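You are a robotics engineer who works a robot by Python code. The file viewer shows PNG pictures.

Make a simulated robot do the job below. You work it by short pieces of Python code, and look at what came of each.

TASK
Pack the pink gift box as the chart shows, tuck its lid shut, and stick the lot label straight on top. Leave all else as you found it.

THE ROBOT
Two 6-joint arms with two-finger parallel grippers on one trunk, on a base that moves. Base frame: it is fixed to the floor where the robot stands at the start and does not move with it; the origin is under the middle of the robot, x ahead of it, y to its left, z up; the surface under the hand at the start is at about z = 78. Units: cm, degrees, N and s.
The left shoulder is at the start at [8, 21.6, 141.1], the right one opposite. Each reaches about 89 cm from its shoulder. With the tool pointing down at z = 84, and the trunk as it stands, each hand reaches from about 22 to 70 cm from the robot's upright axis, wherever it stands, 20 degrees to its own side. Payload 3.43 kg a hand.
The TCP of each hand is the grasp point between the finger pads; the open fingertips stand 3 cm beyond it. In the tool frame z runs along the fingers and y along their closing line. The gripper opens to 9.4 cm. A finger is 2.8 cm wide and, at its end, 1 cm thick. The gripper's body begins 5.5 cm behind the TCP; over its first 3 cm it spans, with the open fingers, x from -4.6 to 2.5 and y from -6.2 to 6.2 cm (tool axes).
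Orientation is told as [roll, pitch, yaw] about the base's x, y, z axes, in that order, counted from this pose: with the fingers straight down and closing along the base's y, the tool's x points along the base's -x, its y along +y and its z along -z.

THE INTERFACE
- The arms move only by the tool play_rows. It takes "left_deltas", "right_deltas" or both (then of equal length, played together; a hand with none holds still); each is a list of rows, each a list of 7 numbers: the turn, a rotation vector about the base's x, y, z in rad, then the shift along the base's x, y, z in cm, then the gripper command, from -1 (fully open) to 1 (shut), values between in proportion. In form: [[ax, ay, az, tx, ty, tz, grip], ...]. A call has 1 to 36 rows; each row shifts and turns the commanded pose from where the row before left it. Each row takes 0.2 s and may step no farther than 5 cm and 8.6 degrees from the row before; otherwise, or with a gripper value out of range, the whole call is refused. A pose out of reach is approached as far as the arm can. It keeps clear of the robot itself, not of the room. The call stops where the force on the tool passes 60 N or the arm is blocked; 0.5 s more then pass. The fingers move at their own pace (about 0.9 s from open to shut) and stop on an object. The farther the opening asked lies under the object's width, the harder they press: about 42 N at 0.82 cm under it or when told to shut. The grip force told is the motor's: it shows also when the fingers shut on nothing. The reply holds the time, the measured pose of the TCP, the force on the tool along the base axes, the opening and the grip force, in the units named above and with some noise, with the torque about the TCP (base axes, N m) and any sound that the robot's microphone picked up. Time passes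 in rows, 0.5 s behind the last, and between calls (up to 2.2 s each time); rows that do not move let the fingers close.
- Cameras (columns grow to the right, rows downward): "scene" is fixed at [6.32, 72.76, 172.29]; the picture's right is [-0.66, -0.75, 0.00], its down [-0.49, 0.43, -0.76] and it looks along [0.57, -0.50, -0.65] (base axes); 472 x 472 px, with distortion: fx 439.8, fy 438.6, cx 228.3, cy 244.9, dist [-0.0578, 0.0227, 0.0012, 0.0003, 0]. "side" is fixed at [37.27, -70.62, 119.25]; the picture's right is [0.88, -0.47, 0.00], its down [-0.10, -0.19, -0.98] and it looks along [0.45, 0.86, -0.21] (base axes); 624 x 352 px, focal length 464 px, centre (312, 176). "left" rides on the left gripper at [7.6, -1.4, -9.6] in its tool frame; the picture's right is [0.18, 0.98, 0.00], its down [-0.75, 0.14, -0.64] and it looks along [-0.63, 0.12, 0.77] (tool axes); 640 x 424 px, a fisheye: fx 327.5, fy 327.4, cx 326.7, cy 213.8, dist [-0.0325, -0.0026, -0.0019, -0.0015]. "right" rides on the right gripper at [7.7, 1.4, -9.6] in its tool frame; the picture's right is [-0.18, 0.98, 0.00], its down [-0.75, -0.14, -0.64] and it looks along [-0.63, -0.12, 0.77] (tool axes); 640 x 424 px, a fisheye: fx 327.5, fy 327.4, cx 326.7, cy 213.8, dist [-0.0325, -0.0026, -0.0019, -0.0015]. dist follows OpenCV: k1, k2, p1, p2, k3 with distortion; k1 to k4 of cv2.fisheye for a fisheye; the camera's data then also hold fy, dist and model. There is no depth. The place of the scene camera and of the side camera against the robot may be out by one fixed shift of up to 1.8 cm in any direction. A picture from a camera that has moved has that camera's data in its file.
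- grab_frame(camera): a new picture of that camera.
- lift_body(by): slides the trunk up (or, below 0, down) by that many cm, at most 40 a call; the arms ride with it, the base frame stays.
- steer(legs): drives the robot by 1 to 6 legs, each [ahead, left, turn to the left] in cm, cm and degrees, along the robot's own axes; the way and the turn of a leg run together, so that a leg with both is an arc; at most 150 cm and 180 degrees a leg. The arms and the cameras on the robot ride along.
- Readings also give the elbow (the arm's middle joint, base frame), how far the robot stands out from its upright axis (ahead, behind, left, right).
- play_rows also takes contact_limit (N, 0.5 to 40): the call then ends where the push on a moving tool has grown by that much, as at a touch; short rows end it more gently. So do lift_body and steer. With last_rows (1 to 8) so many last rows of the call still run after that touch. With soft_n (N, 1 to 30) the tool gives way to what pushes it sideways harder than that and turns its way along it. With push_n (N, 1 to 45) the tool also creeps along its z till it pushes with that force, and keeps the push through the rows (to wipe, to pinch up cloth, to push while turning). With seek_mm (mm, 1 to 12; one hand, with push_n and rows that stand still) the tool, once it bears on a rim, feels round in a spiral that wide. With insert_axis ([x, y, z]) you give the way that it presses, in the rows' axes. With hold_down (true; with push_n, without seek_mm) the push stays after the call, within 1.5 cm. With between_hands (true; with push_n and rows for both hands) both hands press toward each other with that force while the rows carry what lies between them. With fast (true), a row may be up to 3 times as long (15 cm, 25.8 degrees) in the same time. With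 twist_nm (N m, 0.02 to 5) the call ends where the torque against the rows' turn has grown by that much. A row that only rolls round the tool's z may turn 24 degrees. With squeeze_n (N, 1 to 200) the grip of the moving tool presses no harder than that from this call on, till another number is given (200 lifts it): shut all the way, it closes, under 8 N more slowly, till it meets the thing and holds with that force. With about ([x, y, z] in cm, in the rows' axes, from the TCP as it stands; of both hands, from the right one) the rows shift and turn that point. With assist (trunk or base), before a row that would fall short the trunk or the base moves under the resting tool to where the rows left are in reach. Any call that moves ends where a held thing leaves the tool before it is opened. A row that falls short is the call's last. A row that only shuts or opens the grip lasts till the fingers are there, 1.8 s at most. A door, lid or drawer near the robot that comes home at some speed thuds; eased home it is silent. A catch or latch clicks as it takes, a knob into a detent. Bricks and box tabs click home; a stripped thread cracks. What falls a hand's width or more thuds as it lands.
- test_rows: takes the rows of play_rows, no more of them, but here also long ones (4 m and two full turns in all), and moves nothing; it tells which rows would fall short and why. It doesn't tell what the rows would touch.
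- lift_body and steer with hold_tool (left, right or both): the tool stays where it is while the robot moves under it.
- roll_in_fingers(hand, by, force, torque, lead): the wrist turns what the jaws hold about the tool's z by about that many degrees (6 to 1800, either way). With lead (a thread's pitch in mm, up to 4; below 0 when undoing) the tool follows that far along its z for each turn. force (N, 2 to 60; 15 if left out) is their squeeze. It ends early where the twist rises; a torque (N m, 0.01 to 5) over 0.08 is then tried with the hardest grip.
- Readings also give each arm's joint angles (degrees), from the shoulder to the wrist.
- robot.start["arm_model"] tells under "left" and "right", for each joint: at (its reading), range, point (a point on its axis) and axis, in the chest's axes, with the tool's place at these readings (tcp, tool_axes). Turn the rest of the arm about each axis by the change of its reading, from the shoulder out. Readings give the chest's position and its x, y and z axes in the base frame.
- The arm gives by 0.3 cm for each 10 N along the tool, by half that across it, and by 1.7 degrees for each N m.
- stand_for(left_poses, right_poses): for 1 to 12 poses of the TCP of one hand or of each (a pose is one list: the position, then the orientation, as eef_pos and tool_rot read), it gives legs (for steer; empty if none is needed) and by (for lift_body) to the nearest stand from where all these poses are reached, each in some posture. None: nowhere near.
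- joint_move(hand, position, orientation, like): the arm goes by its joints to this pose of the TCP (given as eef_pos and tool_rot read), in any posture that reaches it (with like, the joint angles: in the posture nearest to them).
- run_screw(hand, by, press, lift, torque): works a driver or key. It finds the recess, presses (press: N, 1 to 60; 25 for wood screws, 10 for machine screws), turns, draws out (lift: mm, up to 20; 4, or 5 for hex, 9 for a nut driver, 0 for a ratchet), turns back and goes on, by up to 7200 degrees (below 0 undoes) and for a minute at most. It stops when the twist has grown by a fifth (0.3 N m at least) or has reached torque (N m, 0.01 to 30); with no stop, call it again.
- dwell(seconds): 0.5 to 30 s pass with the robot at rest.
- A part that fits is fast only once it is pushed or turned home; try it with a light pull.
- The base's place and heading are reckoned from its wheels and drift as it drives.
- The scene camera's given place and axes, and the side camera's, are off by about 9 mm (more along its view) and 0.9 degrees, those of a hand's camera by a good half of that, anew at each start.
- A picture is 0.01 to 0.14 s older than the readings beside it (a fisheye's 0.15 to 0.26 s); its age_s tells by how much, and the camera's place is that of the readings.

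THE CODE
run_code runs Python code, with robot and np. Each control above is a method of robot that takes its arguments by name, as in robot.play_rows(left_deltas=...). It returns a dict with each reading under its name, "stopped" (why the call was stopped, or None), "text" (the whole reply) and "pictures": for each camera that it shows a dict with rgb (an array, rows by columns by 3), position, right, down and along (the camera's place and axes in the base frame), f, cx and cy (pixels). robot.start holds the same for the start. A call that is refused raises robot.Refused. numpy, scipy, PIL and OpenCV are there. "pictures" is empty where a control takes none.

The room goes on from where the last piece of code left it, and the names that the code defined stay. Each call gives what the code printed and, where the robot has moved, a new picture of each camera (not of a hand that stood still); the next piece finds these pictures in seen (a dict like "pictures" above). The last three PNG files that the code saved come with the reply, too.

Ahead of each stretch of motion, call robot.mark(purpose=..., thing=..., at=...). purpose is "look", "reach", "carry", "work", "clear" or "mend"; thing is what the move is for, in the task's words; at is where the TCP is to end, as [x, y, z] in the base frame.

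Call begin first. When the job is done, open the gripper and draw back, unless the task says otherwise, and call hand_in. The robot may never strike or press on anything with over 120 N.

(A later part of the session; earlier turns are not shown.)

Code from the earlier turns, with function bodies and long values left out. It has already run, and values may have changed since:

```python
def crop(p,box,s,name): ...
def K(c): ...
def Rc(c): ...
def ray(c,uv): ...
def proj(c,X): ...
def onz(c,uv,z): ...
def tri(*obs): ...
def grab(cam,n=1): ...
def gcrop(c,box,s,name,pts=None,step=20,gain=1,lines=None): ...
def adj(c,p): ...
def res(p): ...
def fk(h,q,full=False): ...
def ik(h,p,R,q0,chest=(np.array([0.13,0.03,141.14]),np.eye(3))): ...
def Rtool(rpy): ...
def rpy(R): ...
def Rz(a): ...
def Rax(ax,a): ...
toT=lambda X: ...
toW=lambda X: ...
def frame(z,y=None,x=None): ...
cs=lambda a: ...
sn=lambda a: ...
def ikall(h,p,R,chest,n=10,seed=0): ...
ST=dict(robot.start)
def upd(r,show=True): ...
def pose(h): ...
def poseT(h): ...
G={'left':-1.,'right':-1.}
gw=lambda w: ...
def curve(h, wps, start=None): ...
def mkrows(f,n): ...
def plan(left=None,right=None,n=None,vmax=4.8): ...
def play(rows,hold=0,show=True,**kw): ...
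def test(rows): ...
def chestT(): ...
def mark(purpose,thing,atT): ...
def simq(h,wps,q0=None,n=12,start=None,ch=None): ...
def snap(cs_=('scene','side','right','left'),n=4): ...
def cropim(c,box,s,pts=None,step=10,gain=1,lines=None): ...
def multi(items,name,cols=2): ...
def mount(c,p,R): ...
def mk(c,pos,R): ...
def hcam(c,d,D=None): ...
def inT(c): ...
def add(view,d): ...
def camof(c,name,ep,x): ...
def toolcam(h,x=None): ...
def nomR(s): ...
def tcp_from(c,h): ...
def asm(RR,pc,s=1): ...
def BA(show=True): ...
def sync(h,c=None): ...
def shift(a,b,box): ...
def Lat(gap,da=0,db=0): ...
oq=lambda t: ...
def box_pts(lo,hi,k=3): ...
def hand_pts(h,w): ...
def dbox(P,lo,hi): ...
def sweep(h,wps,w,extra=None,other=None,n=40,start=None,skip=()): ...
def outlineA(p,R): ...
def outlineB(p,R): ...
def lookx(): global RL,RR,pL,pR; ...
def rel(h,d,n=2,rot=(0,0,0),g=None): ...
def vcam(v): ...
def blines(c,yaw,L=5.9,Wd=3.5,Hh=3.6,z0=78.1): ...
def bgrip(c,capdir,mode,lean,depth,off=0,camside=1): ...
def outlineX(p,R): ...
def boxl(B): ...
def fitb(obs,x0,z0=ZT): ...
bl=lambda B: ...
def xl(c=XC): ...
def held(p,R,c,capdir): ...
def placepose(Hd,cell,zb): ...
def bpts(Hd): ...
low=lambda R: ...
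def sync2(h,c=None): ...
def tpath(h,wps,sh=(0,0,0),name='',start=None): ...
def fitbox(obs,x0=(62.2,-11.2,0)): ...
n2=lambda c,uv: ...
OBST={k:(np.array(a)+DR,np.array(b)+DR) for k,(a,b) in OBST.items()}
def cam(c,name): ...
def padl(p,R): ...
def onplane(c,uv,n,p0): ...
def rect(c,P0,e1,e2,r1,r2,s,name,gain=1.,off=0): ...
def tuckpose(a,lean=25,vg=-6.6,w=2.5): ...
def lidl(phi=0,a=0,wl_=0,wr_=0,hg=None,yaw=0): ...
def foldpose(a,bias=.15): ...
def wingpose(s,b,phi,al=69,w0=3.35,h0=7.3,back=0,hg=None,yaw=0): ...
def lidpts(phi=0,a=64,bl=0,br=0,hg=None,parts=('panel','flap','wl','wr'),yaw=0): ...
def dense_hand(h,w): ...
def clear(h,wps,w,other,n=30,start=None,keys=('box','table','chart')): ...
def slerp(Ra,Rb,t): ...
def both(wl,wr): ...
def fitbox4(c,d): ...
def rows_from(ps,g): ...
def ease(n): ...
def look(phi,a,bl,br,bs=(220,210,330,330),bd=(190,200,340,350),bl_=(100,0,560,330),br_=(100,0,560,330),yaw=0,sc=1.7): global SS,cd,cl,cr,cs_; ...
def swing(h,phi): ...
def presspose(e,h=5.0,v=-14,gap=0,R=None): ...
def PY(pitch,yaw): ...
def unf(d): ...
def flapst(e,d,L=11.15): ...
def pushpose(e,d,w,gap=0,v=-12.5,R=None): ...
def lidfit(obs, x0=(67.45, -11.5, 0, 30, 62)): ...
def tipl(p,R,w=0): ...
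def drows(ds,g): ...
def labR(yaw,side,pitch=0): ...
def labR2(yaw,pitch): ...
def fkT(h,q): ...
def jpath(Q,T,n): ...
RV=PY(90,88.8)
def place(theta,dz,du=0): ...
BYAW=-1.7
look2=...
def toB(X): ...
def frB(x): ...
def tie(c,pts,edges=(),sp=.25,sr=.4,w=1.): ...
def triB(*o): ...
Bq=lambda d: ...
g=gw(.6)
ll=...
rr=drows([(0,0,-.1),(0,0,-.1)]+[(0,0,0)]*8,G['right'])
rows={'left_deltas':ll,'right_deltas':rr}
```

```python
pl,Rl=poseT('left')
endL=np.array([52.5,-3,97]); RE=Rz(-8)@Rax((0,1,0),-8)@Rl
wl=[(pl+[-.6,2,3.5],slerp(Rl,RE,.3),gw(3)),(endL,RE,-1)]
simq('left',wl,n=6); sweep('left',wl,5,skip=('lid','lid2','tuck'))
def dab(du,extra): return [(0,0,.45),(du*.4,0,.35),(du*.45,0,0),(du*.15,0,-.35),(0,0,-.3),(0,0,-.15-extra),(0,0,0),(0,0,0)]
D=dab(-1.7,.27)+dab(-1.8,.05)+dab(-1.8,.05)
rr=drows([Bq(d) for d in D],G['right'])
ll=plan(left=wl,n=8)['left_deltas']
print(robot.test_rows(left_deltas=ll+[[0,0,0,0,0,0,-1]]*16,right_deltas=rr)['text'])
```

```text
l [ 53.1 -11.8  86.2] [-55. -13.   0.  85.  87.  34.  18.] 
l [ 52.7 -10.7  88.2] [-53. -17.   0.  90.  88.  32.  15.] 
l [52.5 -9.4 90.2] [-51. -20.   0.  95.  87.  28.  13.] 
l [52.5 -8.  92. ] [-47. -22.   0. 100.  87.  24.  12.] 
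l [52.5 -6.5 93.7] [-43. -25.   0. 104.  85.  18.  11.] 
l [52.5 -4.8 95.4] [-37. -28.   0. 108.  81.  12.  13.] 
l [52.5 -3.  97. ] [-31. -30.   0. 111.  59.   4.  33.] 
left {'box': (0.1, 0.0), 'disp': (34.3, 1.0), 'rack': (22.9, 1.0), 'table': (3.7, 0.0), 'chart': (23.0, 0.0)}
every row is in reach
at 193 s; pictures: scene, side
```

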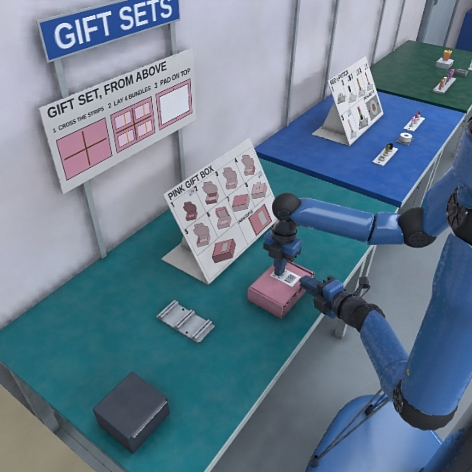

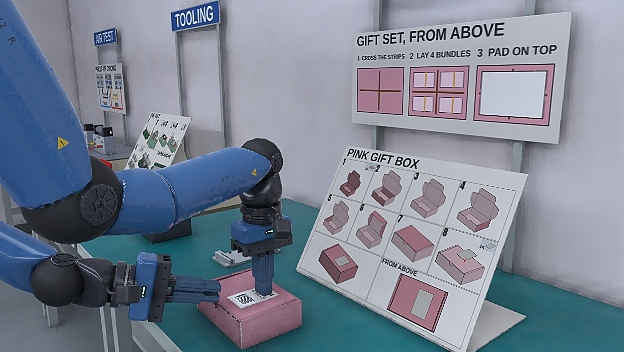

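```python
endL=np.array([53.5,-2,94.5]); RE=Rz(6)@Rax((0,1,0),-14)@Rl
wl=[(pl+[-.5,1.8,3],slerp(Rl,RE,.3),gw(.6)),(endL,RE,-1)]
simq('left',wl,n=5)
RHe=np.array([58.7,-13.5,85.8])+dense_hand('right',.1)@RV.T
clear('left',[(endL,RE)],9.4,RHe,n=2,start=(endL,RE),keys=('box','table'))
def dab(du,extra): return [(0,0,.7),(du*.35,0,.4),(du*.5,0,0),(du*.15,0,-.5),(0,0,-.4),(0,0,-.2-extra),(0,0,0),(0,0,0)]
ll=plan(left=wl,n=8)['left_deltas']
rr=drows([Bq(d) for d in dab(-1.7,.27)],G['right'])
t=robot.test_rows(left_deltas=ll,right_deltas=rr)['text']; print(t)
if t.startswith('every'):
    mark('work','lot label',(62.3,-13.6,85.85))
    r=play({'left_deltas':ll,'right_deltas':rr})
    fz=toT(ST['right_wrist_force'])[2]
    for at in((60.5,-13.55,85.8),(58.7,-13.5,85.75)):
        if r['stopped']: break
        extra=float(np.clip(.05+(9-fz)*.045,-.2,.3)); mark('work','lot label',at)
        r=play({'right_deltas':drows([Bq(d) for d in dab(-1.8,extra)],G['right'])},contact_limit=18); fz=toT(ST['right_wrist_force'])[2]
    look2(); S69=SS
```

```text
l [ 53.1 -11.8  86.2] [-55. -13.   0.  85.  87.  34.  18.] 
l [ 52.7 -10.5  88.5] [-55. -16.   0.  89.  86.  37.  17.] 
l [52.6 -8.9 90.3] [-54. -18.   0.  93.  83.  38.  17.] 
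l [52.7 -6.9 92. ] [-52. -21.   0.  96.  80.  37.  18.] 
l [53.  -4.6 93.4] [-48. -23.   0.  98.  75.  36.  21.] 
l [53.5 -2.  94.5] [-43. -25.   0. 100.  67.  33.  28.] 
left other [5.4, 5.4, 5.4] {'box': np.float64(5.5), 'table': np.float64(10.0)}
every row is in reach
t 195.0 stopped: None
  left T [53.56 -2.03 94.28] rpyT [-88.8   0.1  76.5] w 9.38 gf 0.1 F_T [-0.1   0.53  0.2 ] q [-42 -25   0 100  66  32  29]
  right T [ 62.23 -13.63  85.85] rpyT [-0.2 -0.2 88.8] w 0.03 gf 11.9 F_T [-0.22 -1.08  6.2 ] q [-20  14   0  82   0 -96 -69]
  TEXT: left joints allow a turn about the tool's z of: [200.0, -140.0] | right joints allow a turn about the tool's z of: [240.0, -100.0]
t 197.1 stopped: None
  left T [53.53 -2.05 94.27] rpyT [-88.9   0.1  76.5] w 9.38 gf 0.1 F_T [ 0.12  0.08 -0.8 ] q [-42 -25   0 100  66  32  29]
  right T [ 60.46 -13.55  85.86] rpyT [-0.4  0.  88.8] w 0.03 gf 11.6 F_T [-1.39 -0.33 11.5 ] q [-21  11   0  85   0 -96 -68]
  TEXT: right joints allow a turn about the tool's z of: [240.0, -100.0]
t 199.2 stopped: None
  left T [53.59 -2.04 94.26] rpyT [-88.9   0.1  76.5] w 9.38 gf 0.0 F_T [ 0.76 -0.26  0.5 ] q [-42 -25   0 100  66  32  28]
  right T [ 58.78 -13.46  85.79] rpyT [-0.3 -0.2 88.8] w 0.03 gf 11.9 F_T [-0.14  0.33  7.2 ] q [-22   8   0  89   0 -97 -67]
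  TEXT: right joints allow a turn about the tool's z of: [240.0, -100.0]
at 199 s; pictures: scene, right, left, side, a.png, b.png
```

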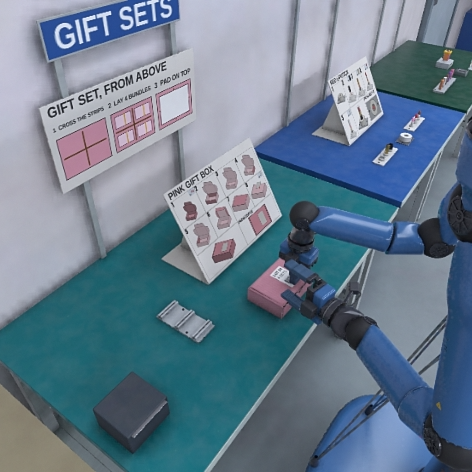

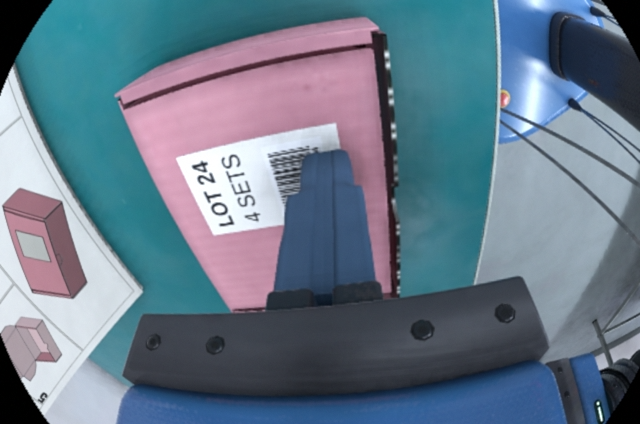

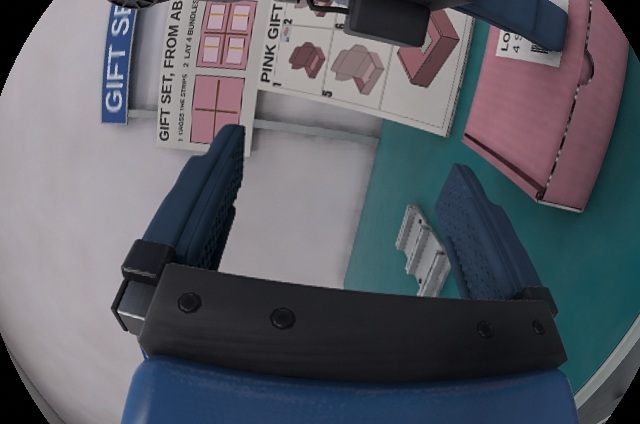

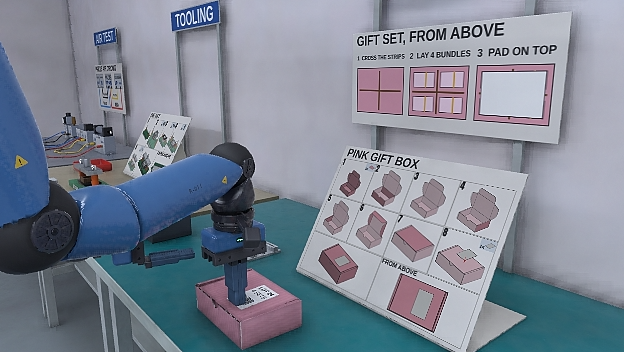

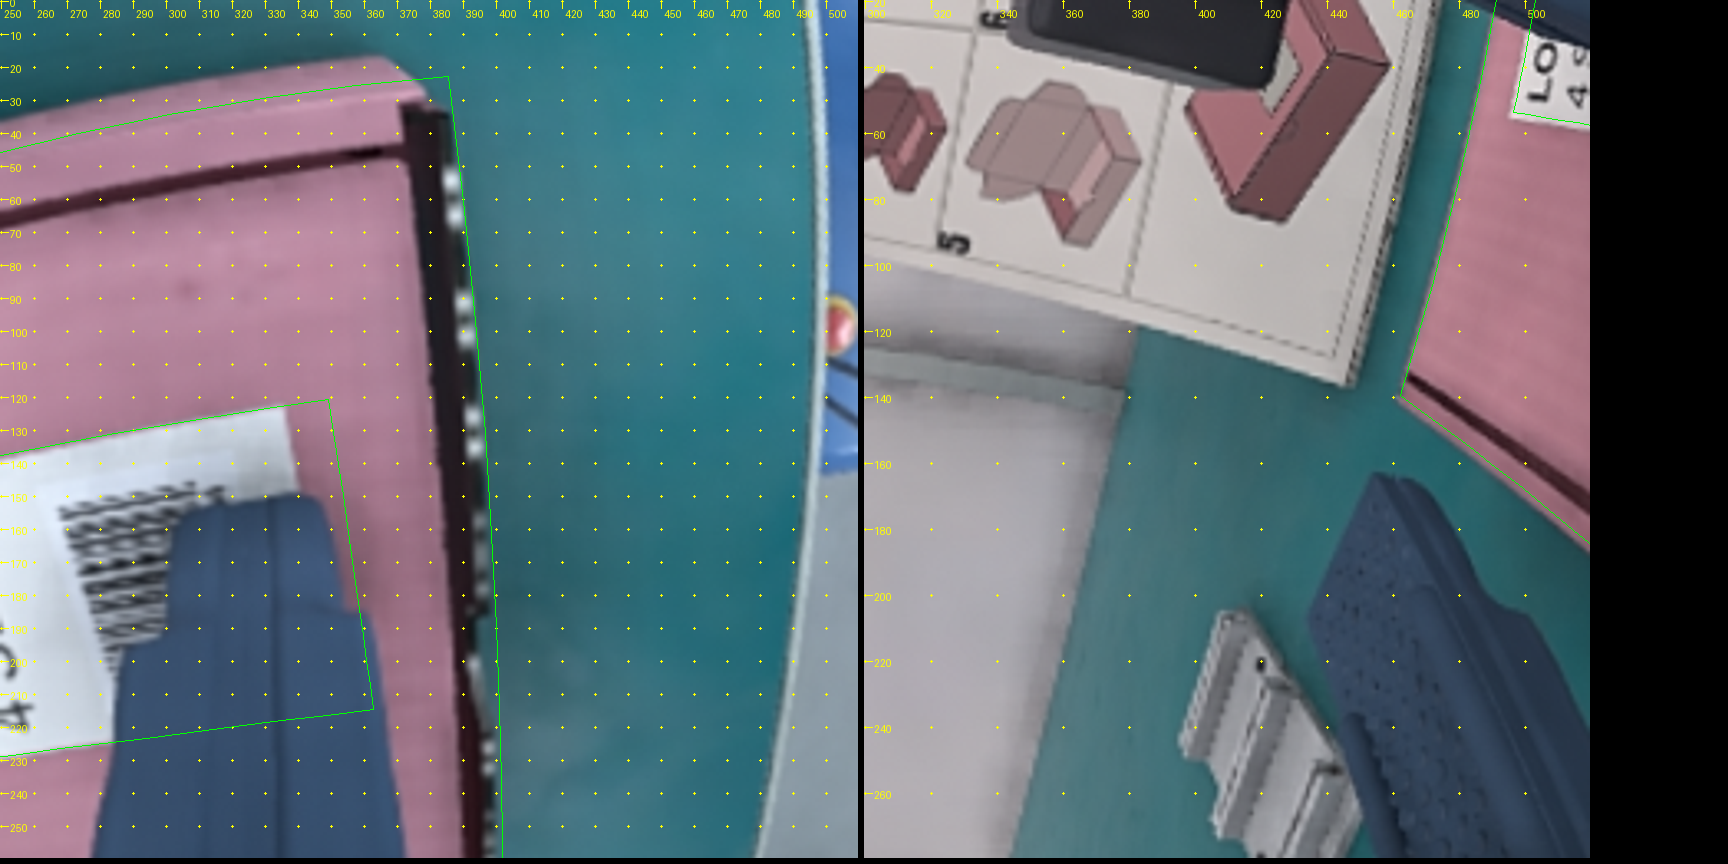

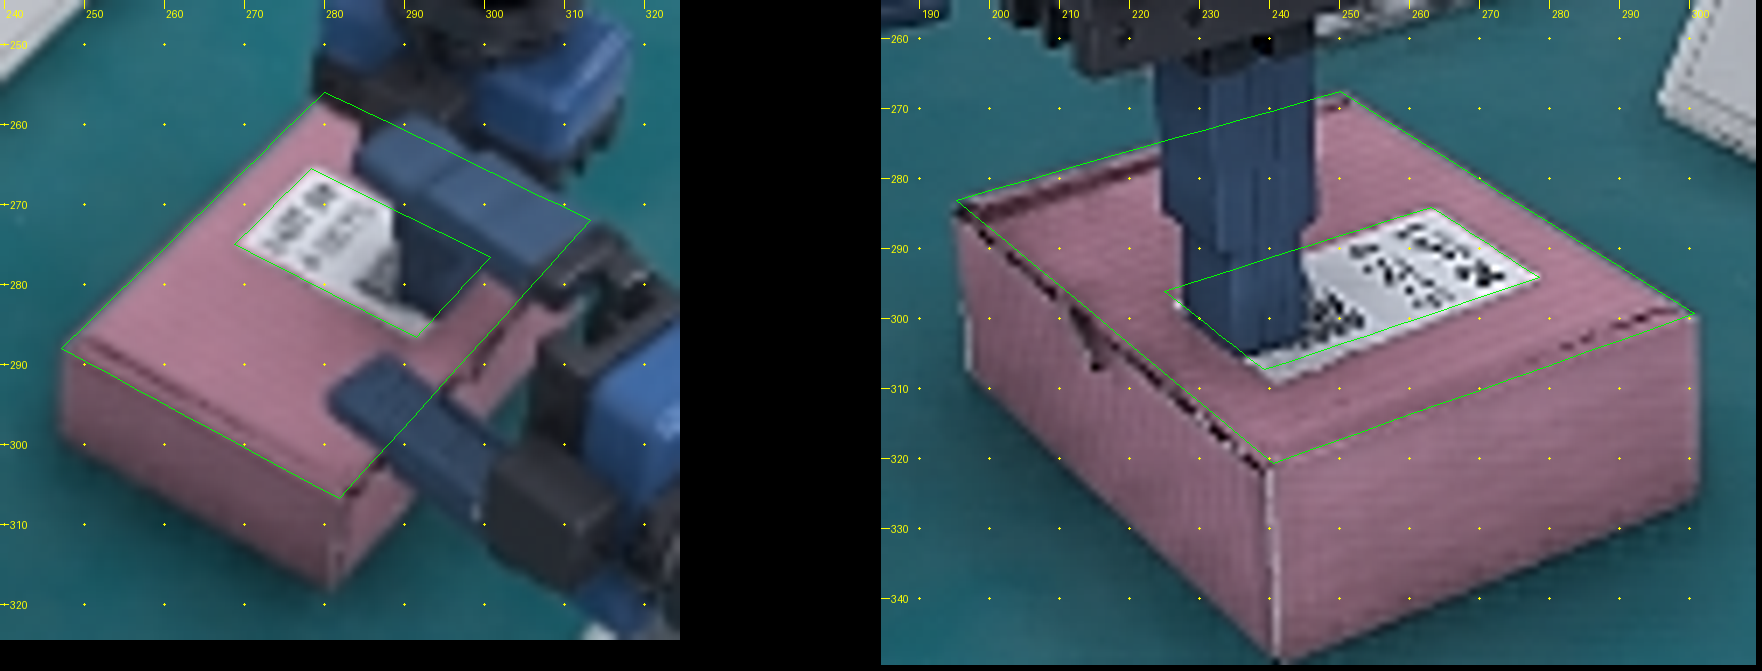

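```python
pr,Rr=poseT('right'); endR=np.array([59.5,-20,98.5])
wr=[(pr+[0,-.2,2.5],Rr,G['right']),(endR,Rr,-1)]
rows=plan(right=wr,n=6); test(rows)
mark('clear','lot label',endR)
r=play(rows,hold=2)
S70=snap(n=10); cs_=cam(S70['scene'],'scene'); cl=cam(S70['left'],'left'); cr=cam(S70['right'],'right'); cd=cam(S70['side'],'side')
multi([(cr,(200,70,440,330),3.4,dict(step=10)),(cl,(450,0,640,230),3.8,dict(step=0))],'a.png')
multi([(cs_,(240,245,325,325),8,dict(step=0)),(cd,(185,255,310,350),7,dict(step=0))],'b.png')
```

```text
6 rows: right hand would fall short: row 5, 6 (row 5: joint 5 at its end (1 is at the shoulder); short by 1.5 cm and 0.0 degrees; the last pose is in reach with the trunk moved by 5.0 cm; with assist the robot looks for a place from which the rows are in reach)
t 200.7 stopped: None
  left T [53.71 -1.97 94.23] rpyT [-88.8   0.1  76.5] w 9.38 gf 0.0 F_T [-0.31 -0.04 -0.1 ] q [-42 -25   0 100  66  32  28]
  right T [ 59.51 -18.13  96.05] rpyT [-0.3 -0.2 88.9] w 8.03 gf 0.1 F_T [-0.41 -0.53  0.4 ] q [ -15   10    0  106    0 -115  -74]
  TEXT: right hand out of reach, approached as far as the arm can: row 5 (row 5: joint 5 at its end (1 is at the shoulder); short by 1.1 cm and 0.0 degrees) | right joints allow a turn about the tool's z of: [240.0, -90.0]
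at 201 s; pictures: scene, right, side, a.png, b.png
```

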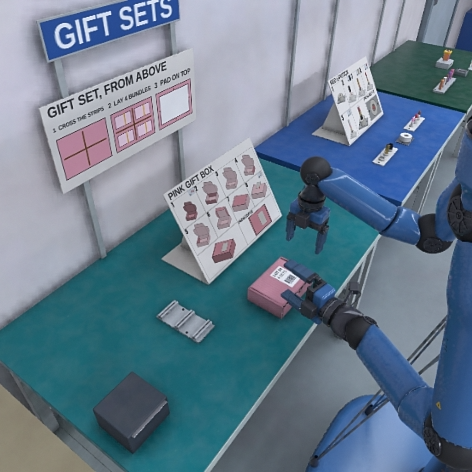

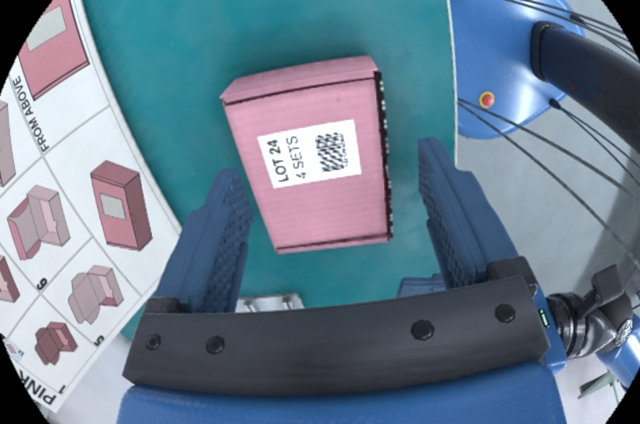

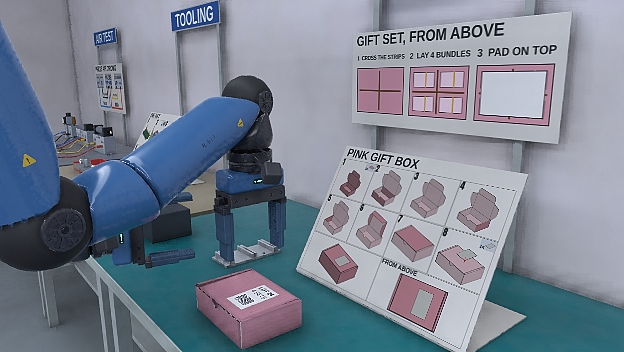

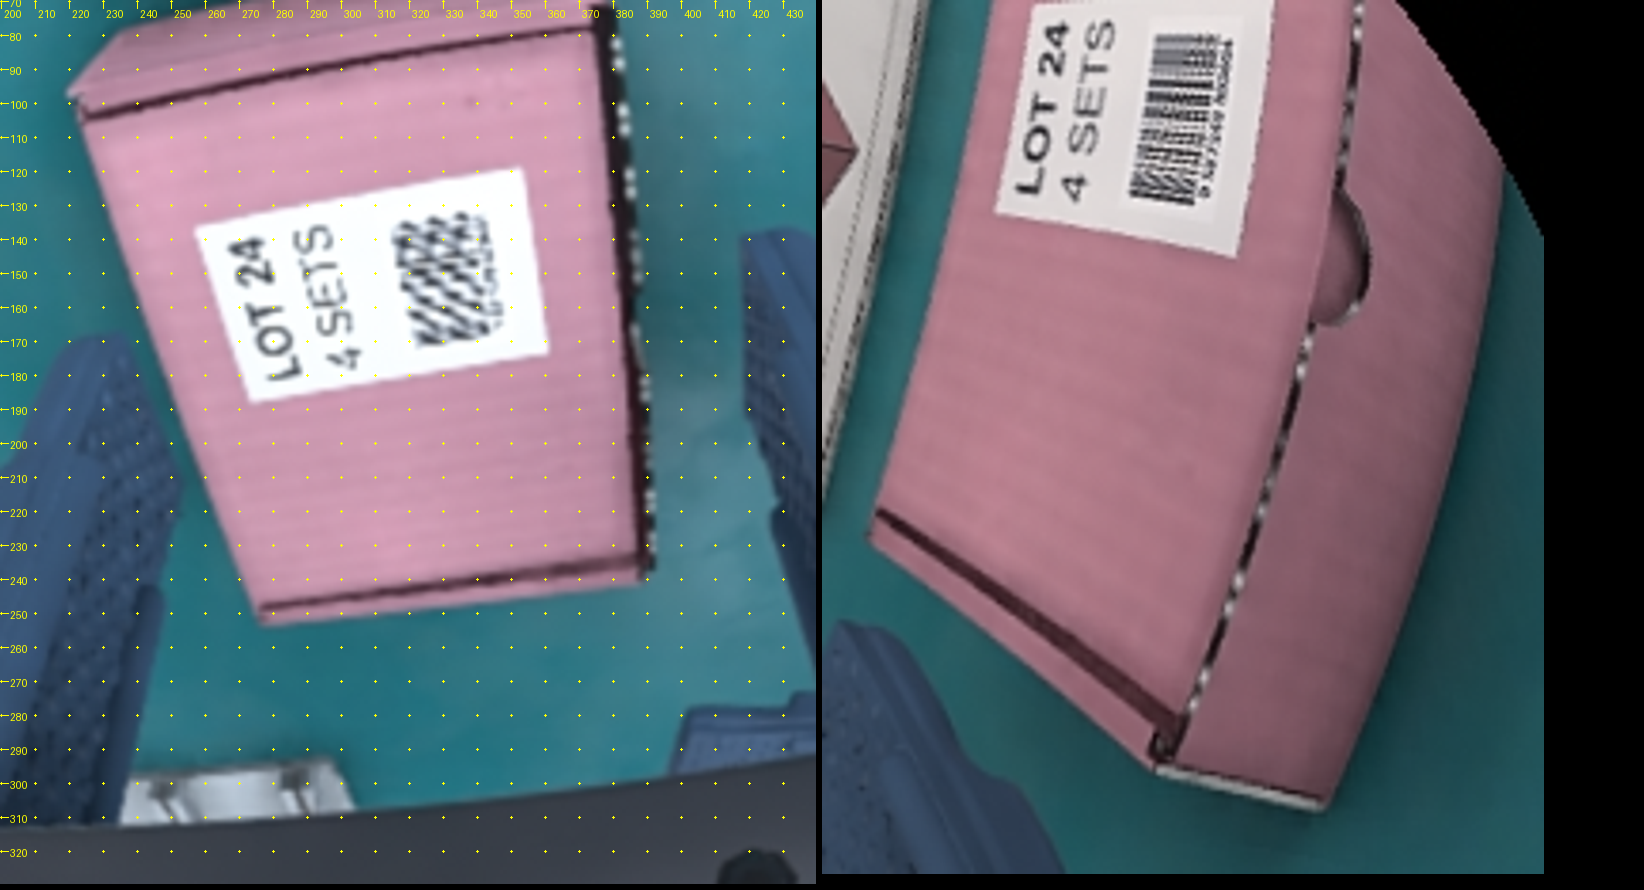

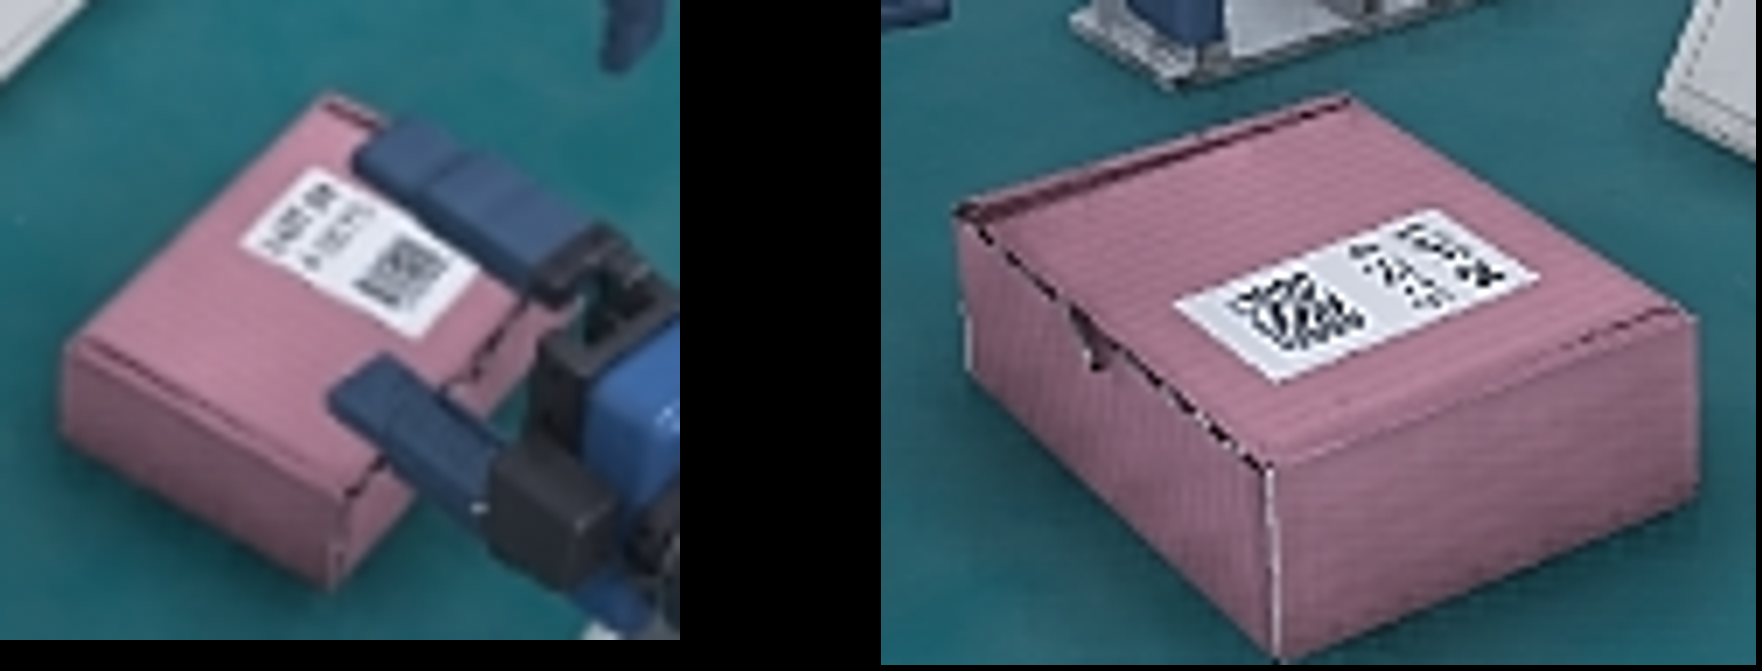

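```python
Bx=onz(cr,[(219,96.5),(378,69.5),(389.5,240),(276,253.5)],82.9)
c0=Bx.mean(0); eu=(Bx[0]-Bx[1])+(Bx[3]-Bx[2]); ev=(Bx[3]-Bx[0])+(Bx[2]-Bx[1])
yb=(np.degrees(np.arctan2(eu[1],eu[0]))+np.degrees(np.arctan2(ev[1],ev[0]))-90)/2
Lb=np.array([onz(cr,uv,z) for uv,z in(((256.7,136.3),82.92),((353,118.5),82.72),((361,173),82.72),((272.8,187.8),82.92))])
eu2=(Lb[0]-Lb[1])+(Lb[3]-Lb[2]); ev2=(Lb[3]-Lb[0])+(Lb[2]-Lb[1])
yl=(np.degrees(np.arctan2(eu2[1],eu2[0]))+np.degrees(np.arctan2(ev2[1],ev2[0]))-90)/2
print('box',c0.round(2),round(yb,1),'label rel',((Lb.mean(0)-c0)@Rz(yb)).round(2),'yaw rel',round(yl-yb,2))
for h in('left','right'):
    p,R=poseT(h); print(h,'clear of box',round(dbox(p+dense_hand(h,ST[h+'_width'])@R.T,*OBST['box']),1))
multi([(robot.start['pictures']['scene'],(0,0,472,472),1.8,dict(step=0)),(S70['scene'],(0,0,472,472),1.8,dict(step=0))],'a.png')
```

```text
box [ 61.72 -11.77  82.9 ] -2.1 label rel [ 0.1  -2.09 -0.08] yaw rel 0.74
left clear of box 5.2
right clear of box 10.2
at 201 s; pictures: a.png
```

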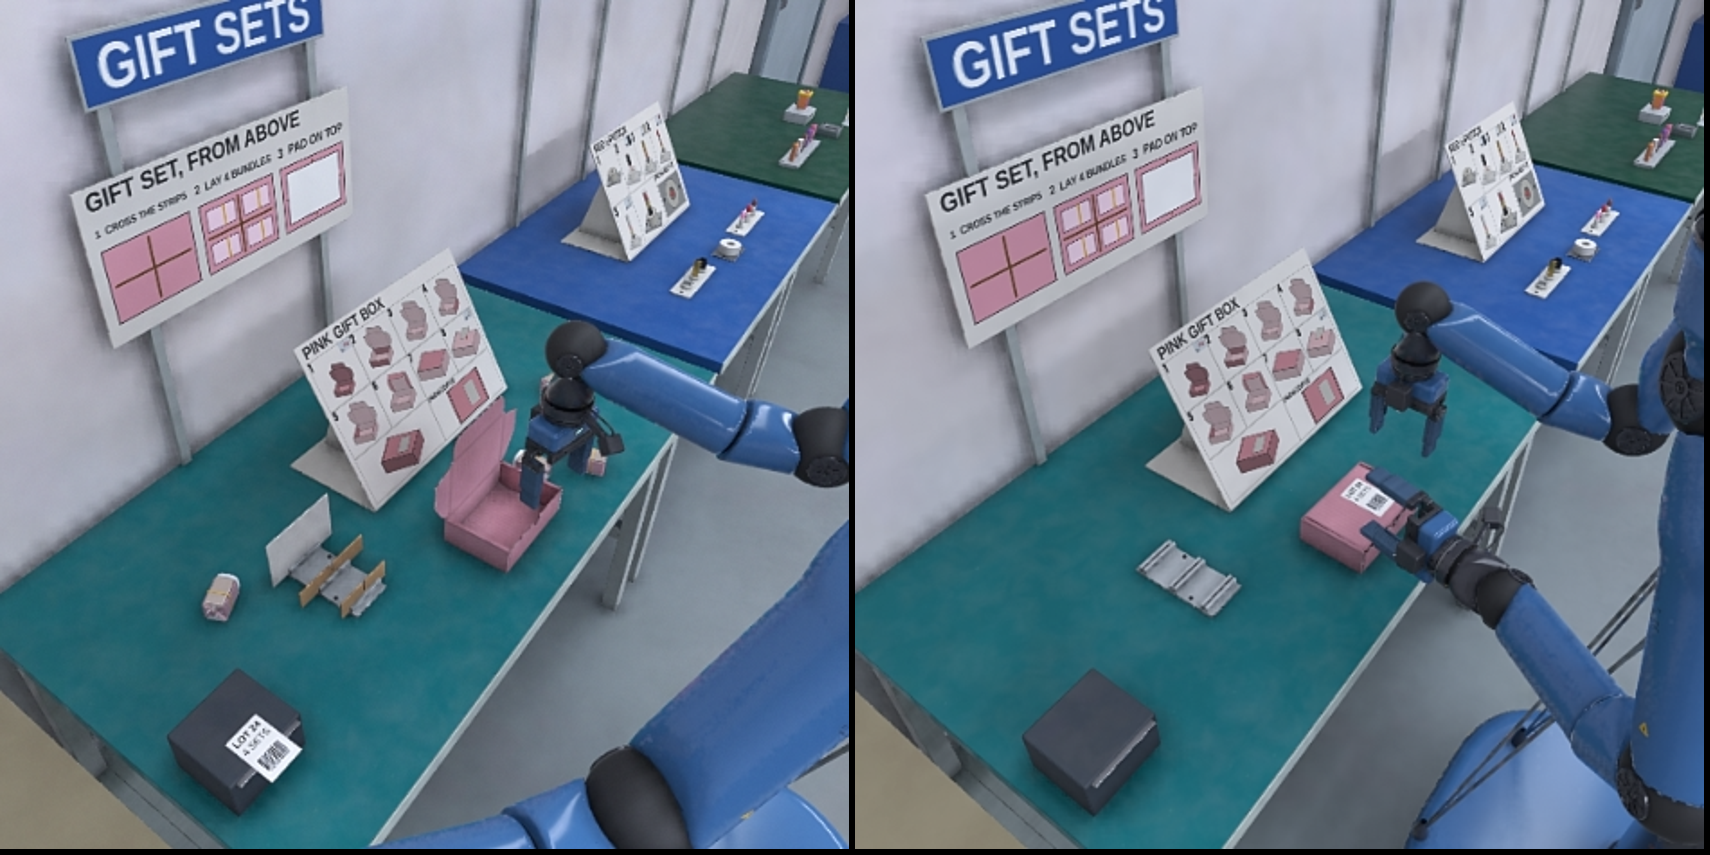

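Request:
hand_in()

```text
Handed in.
```

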